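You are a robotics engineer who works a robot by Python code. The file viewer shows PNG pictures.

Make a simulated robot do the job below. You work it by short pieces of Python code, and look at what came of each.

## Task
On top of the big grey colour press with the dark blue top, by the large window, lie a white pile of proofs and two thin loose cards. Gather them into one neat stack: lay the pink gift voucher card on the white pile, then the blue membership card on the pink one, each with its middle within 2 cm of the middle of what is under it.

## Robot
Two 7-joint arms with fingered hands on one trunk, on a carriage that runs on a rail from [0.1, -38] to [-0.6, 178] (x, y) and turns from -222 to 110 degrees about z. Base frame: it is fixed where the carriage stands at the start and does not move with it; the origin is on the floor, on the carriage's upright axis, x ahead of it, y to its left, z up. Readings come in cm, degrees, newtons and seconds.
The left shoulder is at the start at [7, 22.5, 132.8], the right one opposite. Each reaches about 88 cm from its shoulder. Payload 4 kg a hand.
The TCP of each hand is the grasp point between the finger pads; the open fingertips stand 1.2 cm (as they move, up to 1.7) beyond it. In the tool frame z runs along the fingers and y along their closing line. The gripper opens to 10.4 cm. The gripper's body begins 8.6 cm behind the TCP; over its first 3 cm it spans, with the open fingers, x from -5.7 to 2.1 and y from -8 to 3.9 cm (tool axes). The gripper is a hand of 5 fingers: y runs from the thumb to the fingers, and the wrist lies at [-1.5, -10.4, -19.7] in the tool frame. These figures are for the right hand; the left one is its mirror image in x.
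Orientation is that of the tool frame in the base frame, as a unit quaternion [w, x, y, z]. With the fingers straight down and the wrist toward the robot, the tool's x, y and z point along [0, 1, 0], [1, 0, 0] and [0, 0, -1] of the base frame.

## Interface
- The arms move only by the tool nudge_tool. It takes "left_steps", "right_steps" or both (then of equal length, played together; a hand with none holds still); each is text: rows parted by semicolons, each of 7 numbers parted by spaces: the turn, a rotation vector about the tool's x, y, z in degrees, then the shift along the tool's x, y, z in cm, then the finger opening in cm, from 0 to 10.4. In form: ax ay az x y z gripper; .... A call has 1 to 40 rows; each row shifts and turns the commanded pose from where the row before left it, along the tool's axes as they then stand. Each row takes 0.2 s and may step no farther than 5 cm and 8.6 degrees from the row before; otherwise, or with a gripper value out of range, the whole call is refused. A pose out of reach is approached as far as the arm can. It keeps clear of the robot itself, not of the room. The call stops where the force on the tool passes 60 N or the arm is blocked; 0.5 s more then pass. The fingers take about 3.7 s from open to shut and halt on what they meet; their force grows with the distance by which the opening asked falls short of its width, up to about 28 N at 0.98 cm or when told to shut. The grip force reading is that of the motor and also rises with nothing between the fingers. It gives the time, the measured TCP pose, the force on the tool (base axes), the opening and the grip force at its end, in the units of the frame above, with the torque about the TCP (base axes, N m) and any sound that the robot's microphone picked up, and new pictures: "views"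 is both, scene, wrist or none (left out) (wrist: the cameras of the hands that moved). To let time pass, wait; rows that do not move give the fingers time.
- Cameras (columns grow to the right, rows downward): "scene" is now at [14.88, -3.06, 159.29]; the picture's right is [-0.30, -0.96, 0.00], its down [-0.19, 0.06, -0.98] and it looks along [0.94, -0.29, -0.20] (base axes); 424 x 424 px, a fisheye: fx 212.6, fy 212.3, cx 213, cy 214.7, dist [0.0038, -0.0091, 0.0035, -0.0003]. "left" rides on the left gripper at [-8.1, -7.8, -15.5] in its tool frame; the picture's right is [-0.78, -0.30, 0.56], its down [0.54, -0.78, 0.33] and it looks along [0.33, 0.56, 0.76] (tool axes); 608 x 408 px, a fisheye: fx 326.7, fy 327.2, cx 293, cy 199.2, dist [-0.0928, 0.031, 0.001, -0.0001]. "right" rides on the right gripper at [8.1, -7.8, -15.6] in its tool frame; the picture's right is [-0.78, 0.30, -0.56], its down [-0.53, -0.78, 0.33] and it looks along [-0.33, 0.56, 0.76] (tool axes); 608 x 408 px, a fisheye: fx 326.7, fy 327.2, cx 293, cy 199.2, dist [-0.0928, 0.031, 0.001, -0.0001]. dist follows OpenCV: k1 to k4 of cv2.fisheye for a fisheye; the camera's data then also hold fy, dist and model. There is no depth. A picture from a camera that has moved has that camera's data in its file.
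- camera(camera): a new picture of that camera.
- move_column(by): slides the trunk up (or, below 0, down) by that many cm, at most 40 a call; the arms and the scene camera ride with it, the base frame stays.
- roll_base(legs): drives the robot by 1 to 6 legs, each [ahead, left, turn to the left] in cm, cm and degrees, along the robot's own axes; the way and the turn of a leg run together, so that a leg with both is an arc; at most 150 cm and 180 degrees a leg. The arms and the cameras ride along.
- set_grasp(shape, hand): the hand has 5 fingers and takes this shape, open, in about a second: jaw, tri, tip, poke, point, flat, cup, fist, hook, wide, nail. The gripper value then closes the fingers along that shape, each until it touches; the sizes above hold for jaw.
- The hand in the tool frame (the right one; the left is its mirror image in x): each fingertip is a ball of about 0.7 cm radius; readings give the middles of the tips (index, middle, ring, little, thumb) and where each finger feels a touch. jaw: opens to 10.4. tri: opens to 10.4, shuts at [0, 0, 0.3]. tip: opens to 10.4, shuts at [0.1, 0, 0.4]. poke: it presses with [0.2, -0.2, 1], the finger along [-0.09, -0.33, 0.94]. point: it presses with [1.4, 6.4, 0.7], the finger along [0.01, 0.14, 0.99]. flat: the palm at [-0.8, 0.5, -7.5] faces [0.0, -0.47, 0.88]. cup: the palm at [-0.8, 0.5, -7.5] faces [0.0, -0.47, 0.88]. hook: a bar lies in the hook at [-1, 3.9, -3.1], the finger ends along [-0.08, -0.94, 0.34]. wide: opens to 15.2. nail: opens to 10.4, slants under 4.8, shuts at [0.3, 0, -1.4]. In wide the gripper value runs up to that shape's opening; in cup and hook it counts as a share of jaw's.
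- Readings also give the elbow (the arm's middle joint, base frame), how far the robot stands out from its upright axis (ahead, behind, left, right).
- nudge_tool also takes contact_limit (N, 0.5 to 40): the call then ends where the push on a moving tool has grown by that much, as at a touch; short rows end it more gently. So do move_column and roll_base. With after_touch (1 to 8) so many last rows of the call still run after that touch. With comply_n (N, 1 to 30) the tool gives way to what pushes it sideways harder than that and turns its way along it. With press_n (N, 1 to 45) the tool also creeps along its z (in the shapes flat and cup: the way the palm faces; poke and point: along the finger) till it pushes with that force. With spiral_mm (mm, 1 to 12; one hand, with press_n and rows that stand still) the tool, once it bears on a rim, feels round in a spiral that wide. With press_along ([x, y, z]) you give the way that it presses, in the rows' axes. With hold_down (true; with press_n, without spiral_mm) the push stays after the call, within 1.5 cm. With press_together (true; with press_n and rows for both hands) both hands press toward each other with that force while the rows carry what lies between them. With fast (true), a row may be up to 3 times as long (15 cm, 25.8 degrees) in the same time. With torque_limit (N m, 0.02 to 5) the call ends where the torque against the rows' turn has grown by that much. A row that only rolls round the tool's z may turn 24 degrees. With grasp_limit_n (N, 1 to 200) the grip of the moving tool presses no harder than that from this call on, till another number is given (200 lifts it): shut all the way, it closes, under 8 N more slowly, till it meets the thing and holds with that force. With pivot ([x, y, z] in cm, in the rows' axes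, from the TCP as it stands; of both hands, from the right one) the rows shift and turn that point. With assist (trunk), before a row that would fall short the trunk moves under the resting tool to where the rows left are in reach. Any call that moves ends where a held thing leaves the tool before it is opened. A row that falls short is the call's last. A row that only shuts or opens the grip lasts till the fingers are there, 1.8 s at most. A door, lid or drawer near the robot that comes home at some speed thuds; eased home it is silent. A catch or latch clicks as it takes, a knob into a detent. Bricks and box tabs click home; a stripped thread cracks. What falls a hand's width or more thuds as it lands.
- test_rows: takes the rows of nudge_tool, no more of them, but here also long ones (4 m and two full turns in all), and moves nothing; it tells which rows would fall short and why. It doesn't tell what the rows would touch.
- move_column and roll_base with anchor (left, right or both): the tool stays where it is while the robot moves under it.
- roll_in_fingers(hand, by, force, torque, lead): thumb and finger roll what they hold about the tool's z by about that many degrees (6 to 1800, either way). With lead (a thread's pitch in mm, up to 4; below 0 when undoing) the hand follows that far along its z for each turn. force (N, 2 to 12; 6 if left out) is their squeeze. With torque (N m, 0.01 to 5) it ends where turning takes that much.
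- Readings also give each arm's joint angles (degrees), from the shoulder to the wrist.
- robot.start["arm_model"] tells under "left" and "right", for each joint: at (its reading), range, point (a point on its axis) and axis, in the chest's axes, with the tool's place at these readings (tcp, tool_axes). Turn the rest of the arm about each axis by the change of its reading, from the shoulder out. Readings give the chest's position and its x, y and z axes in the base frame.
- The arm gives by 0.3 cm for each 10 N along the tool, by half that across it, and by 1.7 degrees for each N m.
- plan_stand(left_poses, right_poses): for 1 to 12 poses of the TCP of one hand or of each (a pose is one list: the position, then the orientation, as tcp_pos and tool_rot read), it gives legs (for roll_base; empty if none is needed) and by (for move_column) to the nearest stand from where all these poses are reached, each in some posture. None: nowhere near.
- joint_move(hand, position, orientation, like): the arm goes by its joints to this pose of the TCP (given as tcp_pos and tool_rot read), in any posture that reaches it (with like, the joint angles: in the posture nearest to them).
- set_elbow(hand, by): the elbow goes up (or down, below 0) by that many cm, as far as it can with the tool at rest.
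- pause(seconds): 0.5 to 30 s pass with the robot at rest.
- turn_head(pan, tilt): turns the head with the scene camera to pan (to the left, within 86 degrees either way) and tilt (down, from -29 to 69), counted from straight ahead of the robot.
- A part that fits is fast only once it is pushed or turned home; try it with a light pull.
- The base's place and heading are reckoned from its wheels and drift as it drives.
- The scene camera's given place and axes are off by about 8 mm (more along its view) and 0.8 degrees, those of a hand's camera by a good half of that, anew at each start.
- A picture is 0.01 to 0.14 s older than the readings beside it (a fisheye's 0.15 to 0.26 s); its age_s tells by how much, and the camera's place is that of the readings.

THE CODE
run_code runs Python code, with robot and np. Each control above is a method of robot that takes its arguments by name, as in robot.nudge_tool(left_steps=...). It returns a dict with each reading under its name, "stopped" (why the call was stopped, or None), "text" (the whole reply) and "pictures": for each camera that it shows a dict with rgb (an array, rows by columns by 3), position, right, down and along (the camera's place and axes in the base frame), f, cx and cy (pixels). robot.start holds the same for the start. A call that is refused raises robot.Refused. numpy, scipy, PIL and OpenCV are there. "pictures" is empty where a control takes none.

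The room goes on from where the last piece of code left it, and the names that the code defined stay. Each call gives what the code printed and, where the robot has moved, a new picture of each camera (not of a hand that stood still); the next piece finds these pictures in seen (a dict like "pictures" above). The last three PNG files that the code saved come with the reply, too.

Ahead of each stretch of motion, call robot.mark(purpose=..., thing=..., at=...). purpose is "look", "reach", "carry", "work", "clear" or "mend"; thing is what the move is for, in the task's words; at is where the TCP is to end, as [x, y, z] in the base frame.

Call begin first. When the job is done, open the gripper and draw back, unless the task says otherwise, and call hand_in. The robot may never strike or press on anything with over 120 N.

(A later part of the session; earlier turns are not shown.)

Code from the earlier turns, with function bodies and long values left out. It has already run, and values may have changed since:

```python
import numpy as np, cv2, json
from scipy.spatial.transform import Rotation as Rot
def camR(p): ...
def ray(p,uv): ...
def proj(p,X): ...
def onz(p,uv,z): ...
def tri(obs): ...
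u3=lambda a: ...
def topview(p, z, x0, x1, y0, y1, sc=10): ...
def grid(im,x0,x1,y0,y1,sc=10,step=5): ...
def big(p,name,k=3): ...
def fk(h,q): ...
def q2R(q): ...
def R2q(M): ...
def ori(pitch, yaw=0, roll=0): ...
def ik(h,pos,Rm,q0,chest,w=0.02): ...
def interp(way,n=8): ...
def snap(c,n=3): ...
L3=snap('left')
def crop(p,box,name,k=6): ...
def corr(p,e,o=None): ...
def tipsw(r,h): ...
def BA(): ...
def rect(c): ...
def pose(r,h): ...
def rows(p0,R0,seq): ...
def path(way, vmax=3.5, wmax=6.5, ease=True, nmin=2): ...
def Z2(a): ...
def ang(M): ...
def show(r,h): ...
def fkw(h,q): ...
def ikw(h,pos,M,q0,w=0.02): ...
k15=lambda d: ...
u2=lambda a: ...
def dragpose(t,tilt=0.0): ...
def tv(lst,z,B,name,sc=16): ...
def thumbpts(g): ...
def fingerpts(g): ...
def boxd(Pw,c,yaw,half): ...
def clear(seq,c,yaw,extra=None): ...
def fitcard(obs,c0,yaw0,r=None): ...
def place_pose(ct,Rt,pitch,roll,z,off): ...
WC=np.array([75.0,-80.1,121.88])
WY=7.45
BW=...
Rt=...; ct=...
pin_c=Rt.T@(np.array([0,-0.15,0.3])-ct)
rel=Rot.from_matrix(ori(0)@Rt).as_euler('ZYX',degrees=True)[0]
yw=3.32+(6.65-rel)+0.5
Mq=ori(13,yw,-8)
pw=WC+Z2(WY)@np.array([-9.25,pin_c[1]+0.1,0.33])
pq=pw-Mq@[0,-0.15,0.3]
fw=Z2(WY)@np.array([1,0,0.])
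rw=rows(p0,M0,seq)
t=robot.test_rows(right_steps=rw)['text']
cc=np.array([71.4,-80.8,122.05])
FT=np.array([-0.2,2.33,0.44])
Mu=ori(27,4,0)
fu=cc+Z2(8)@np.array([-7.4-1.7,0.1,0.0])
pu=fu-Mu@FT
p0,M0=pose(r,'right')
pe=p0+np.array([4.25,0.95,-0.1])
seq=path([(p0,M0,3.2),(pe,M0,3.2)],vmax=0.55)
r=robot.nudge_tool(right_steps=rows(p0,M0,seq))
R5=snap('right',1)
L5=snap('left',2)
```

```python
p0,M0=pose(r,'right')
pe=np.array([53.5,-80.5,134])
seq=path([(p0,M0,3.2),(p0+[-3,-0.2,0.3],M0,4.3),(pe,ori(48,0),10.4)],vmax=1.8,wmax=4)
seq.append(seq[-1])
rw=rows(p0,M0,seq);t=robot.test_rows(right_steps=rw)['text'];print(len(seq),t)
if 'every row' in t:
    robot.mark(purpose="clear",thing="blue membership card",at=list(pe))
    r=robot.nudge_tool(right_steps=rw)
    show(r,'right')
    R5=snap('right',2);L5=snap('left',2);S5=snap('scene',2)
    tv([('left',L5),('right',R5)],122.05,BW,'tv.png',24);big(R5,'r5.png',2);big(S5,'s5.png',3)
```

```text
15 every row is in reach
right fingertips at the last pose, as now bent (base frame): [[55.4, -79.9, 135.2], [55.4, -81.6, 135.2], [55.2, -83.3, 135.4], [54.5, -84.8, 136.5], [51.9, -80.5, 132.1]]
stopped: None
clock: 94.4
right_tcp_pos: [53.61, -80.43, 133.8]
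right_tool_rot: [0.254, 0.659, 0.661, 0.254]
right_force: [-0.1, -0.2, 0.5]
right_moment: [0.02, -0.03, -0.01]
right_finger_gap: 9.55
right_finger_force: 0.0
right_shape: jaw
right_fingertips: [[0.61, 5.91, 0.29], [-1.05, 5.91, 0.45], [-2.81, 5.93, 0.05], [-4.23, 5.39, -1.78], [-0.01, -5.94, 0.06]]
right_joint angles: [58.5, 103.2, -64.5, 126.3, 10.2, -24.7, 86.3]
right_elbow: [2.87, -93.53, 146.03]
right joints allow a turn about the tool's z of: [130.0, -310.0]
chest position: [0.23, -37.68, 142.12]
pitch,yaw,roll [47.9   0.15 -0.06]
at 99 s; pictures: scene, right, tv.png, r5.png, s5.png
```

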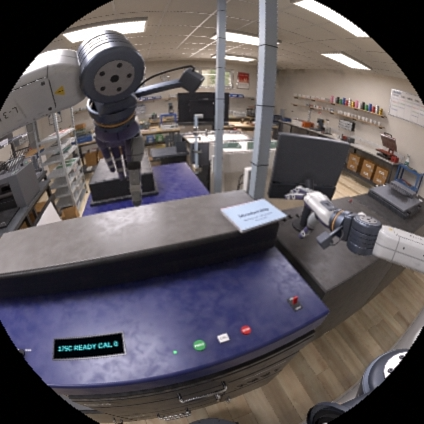

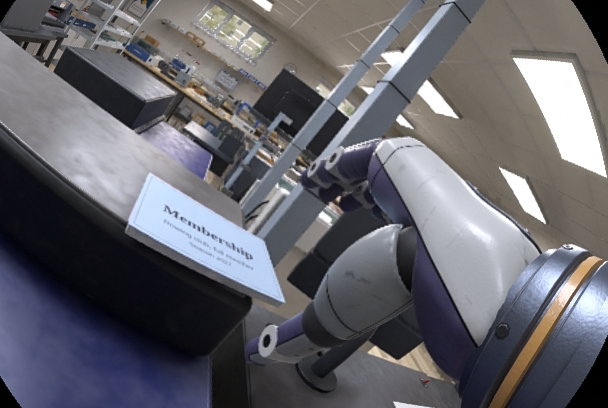

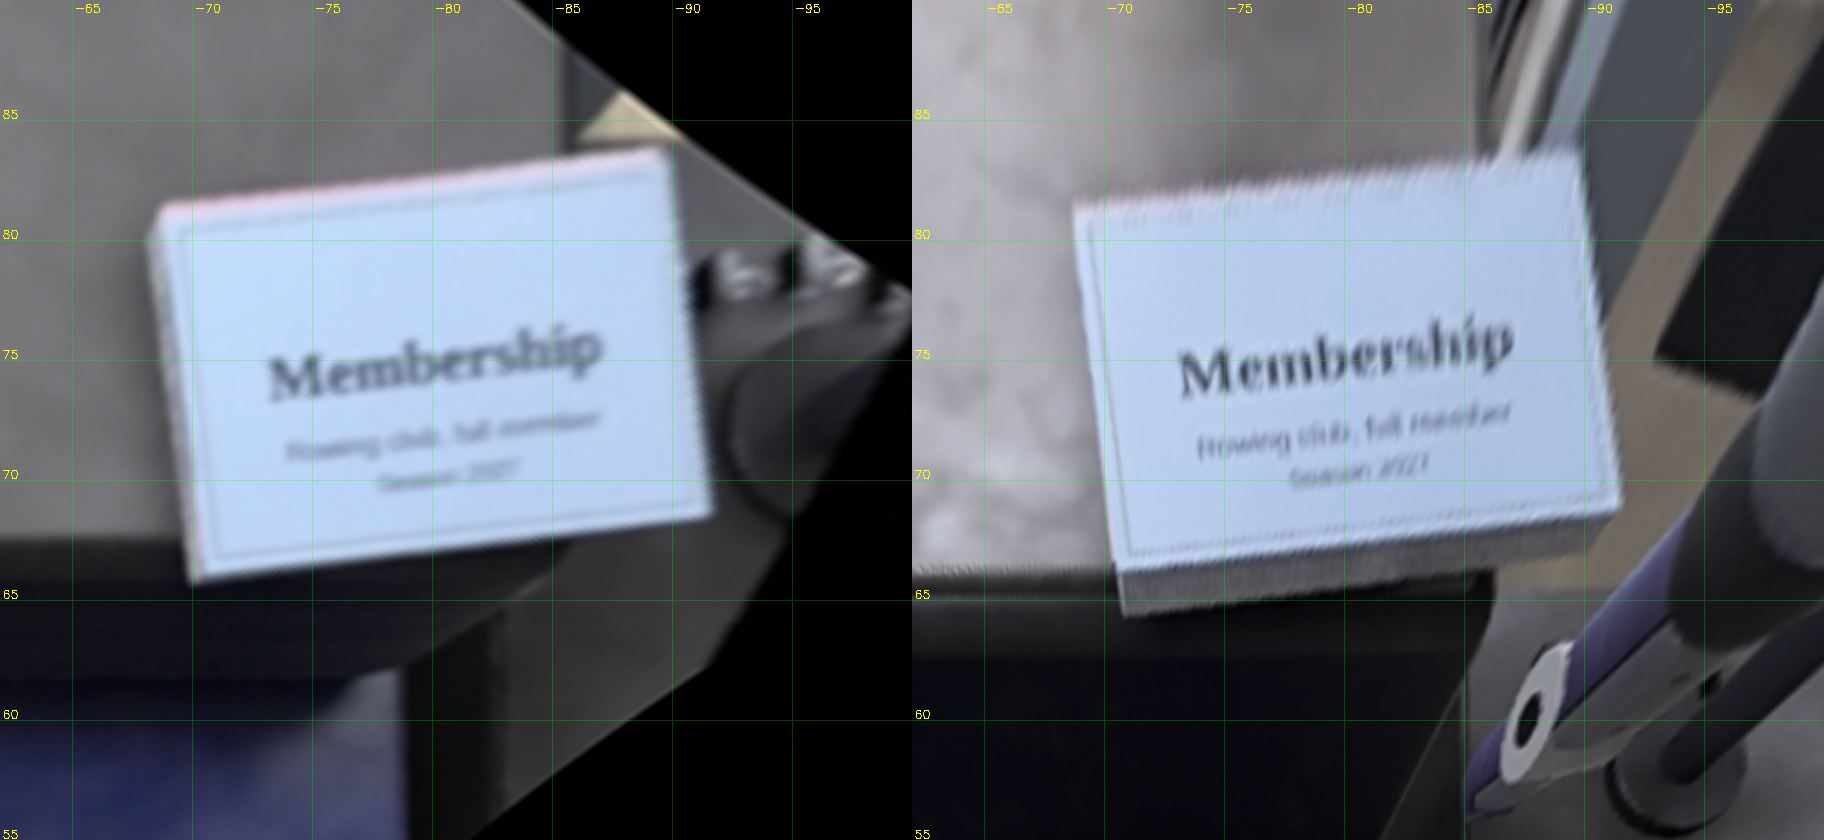

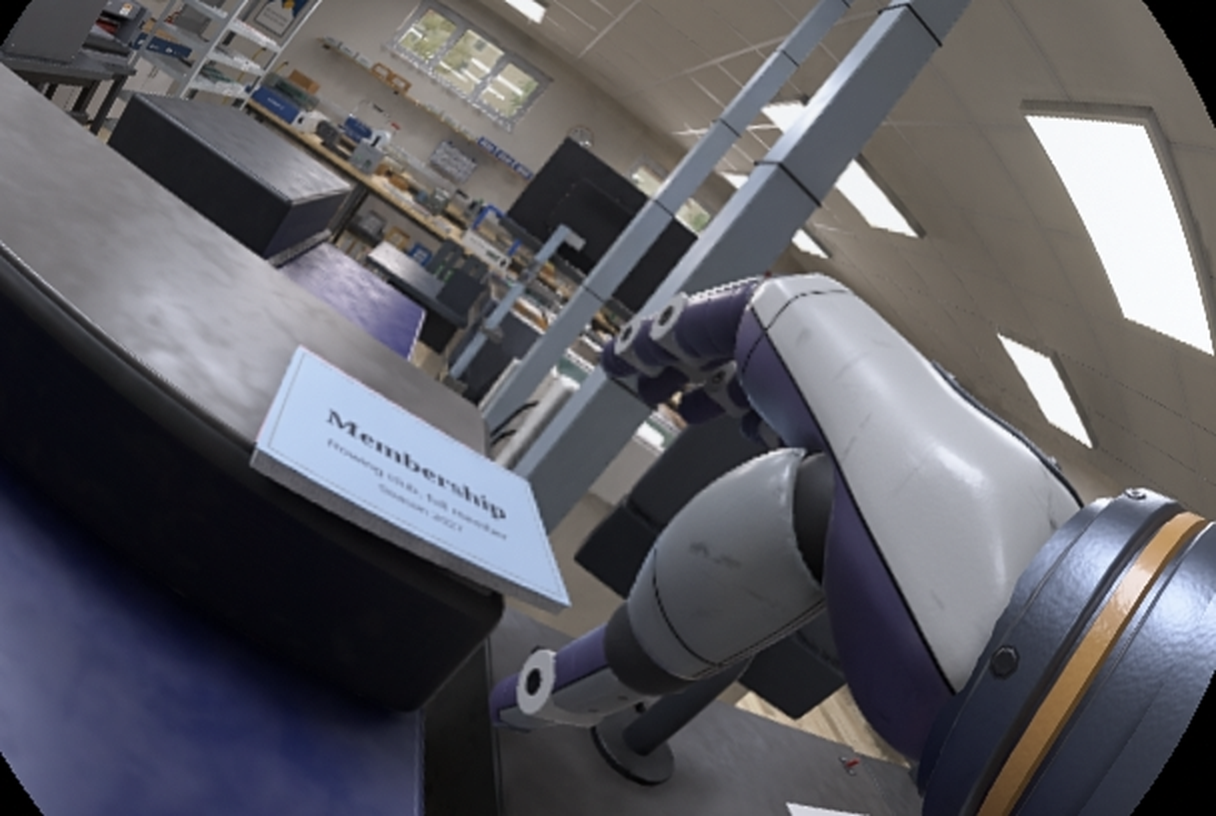

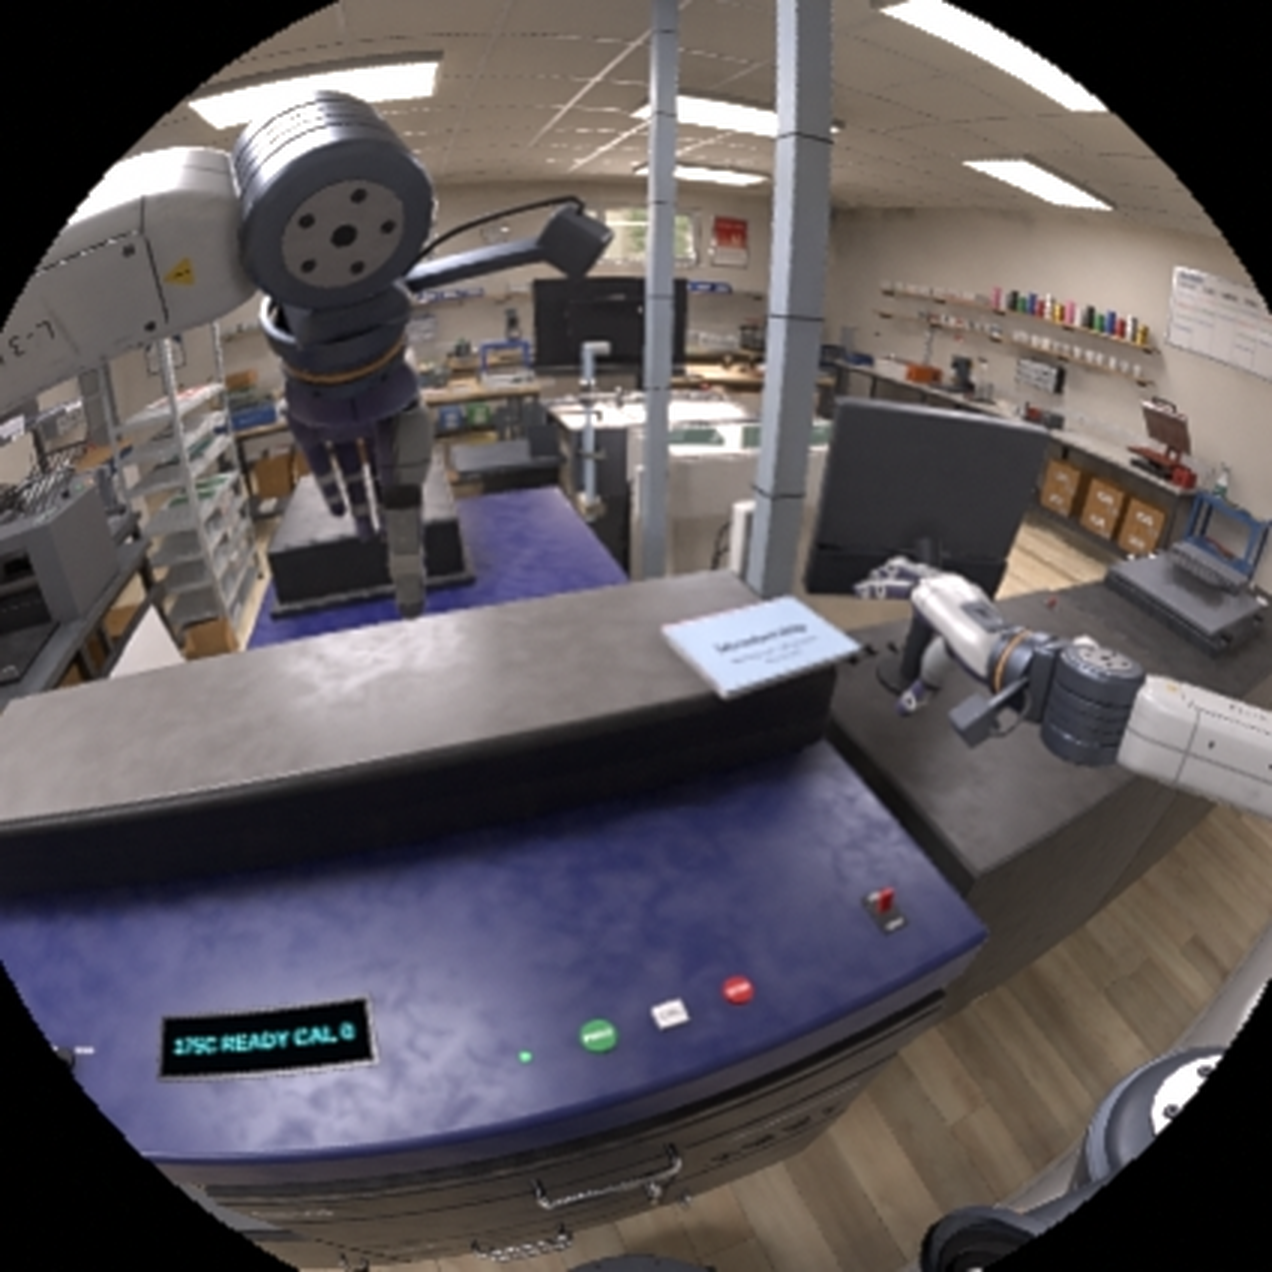

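Request:
hand_in()

```text
Handed in.
```

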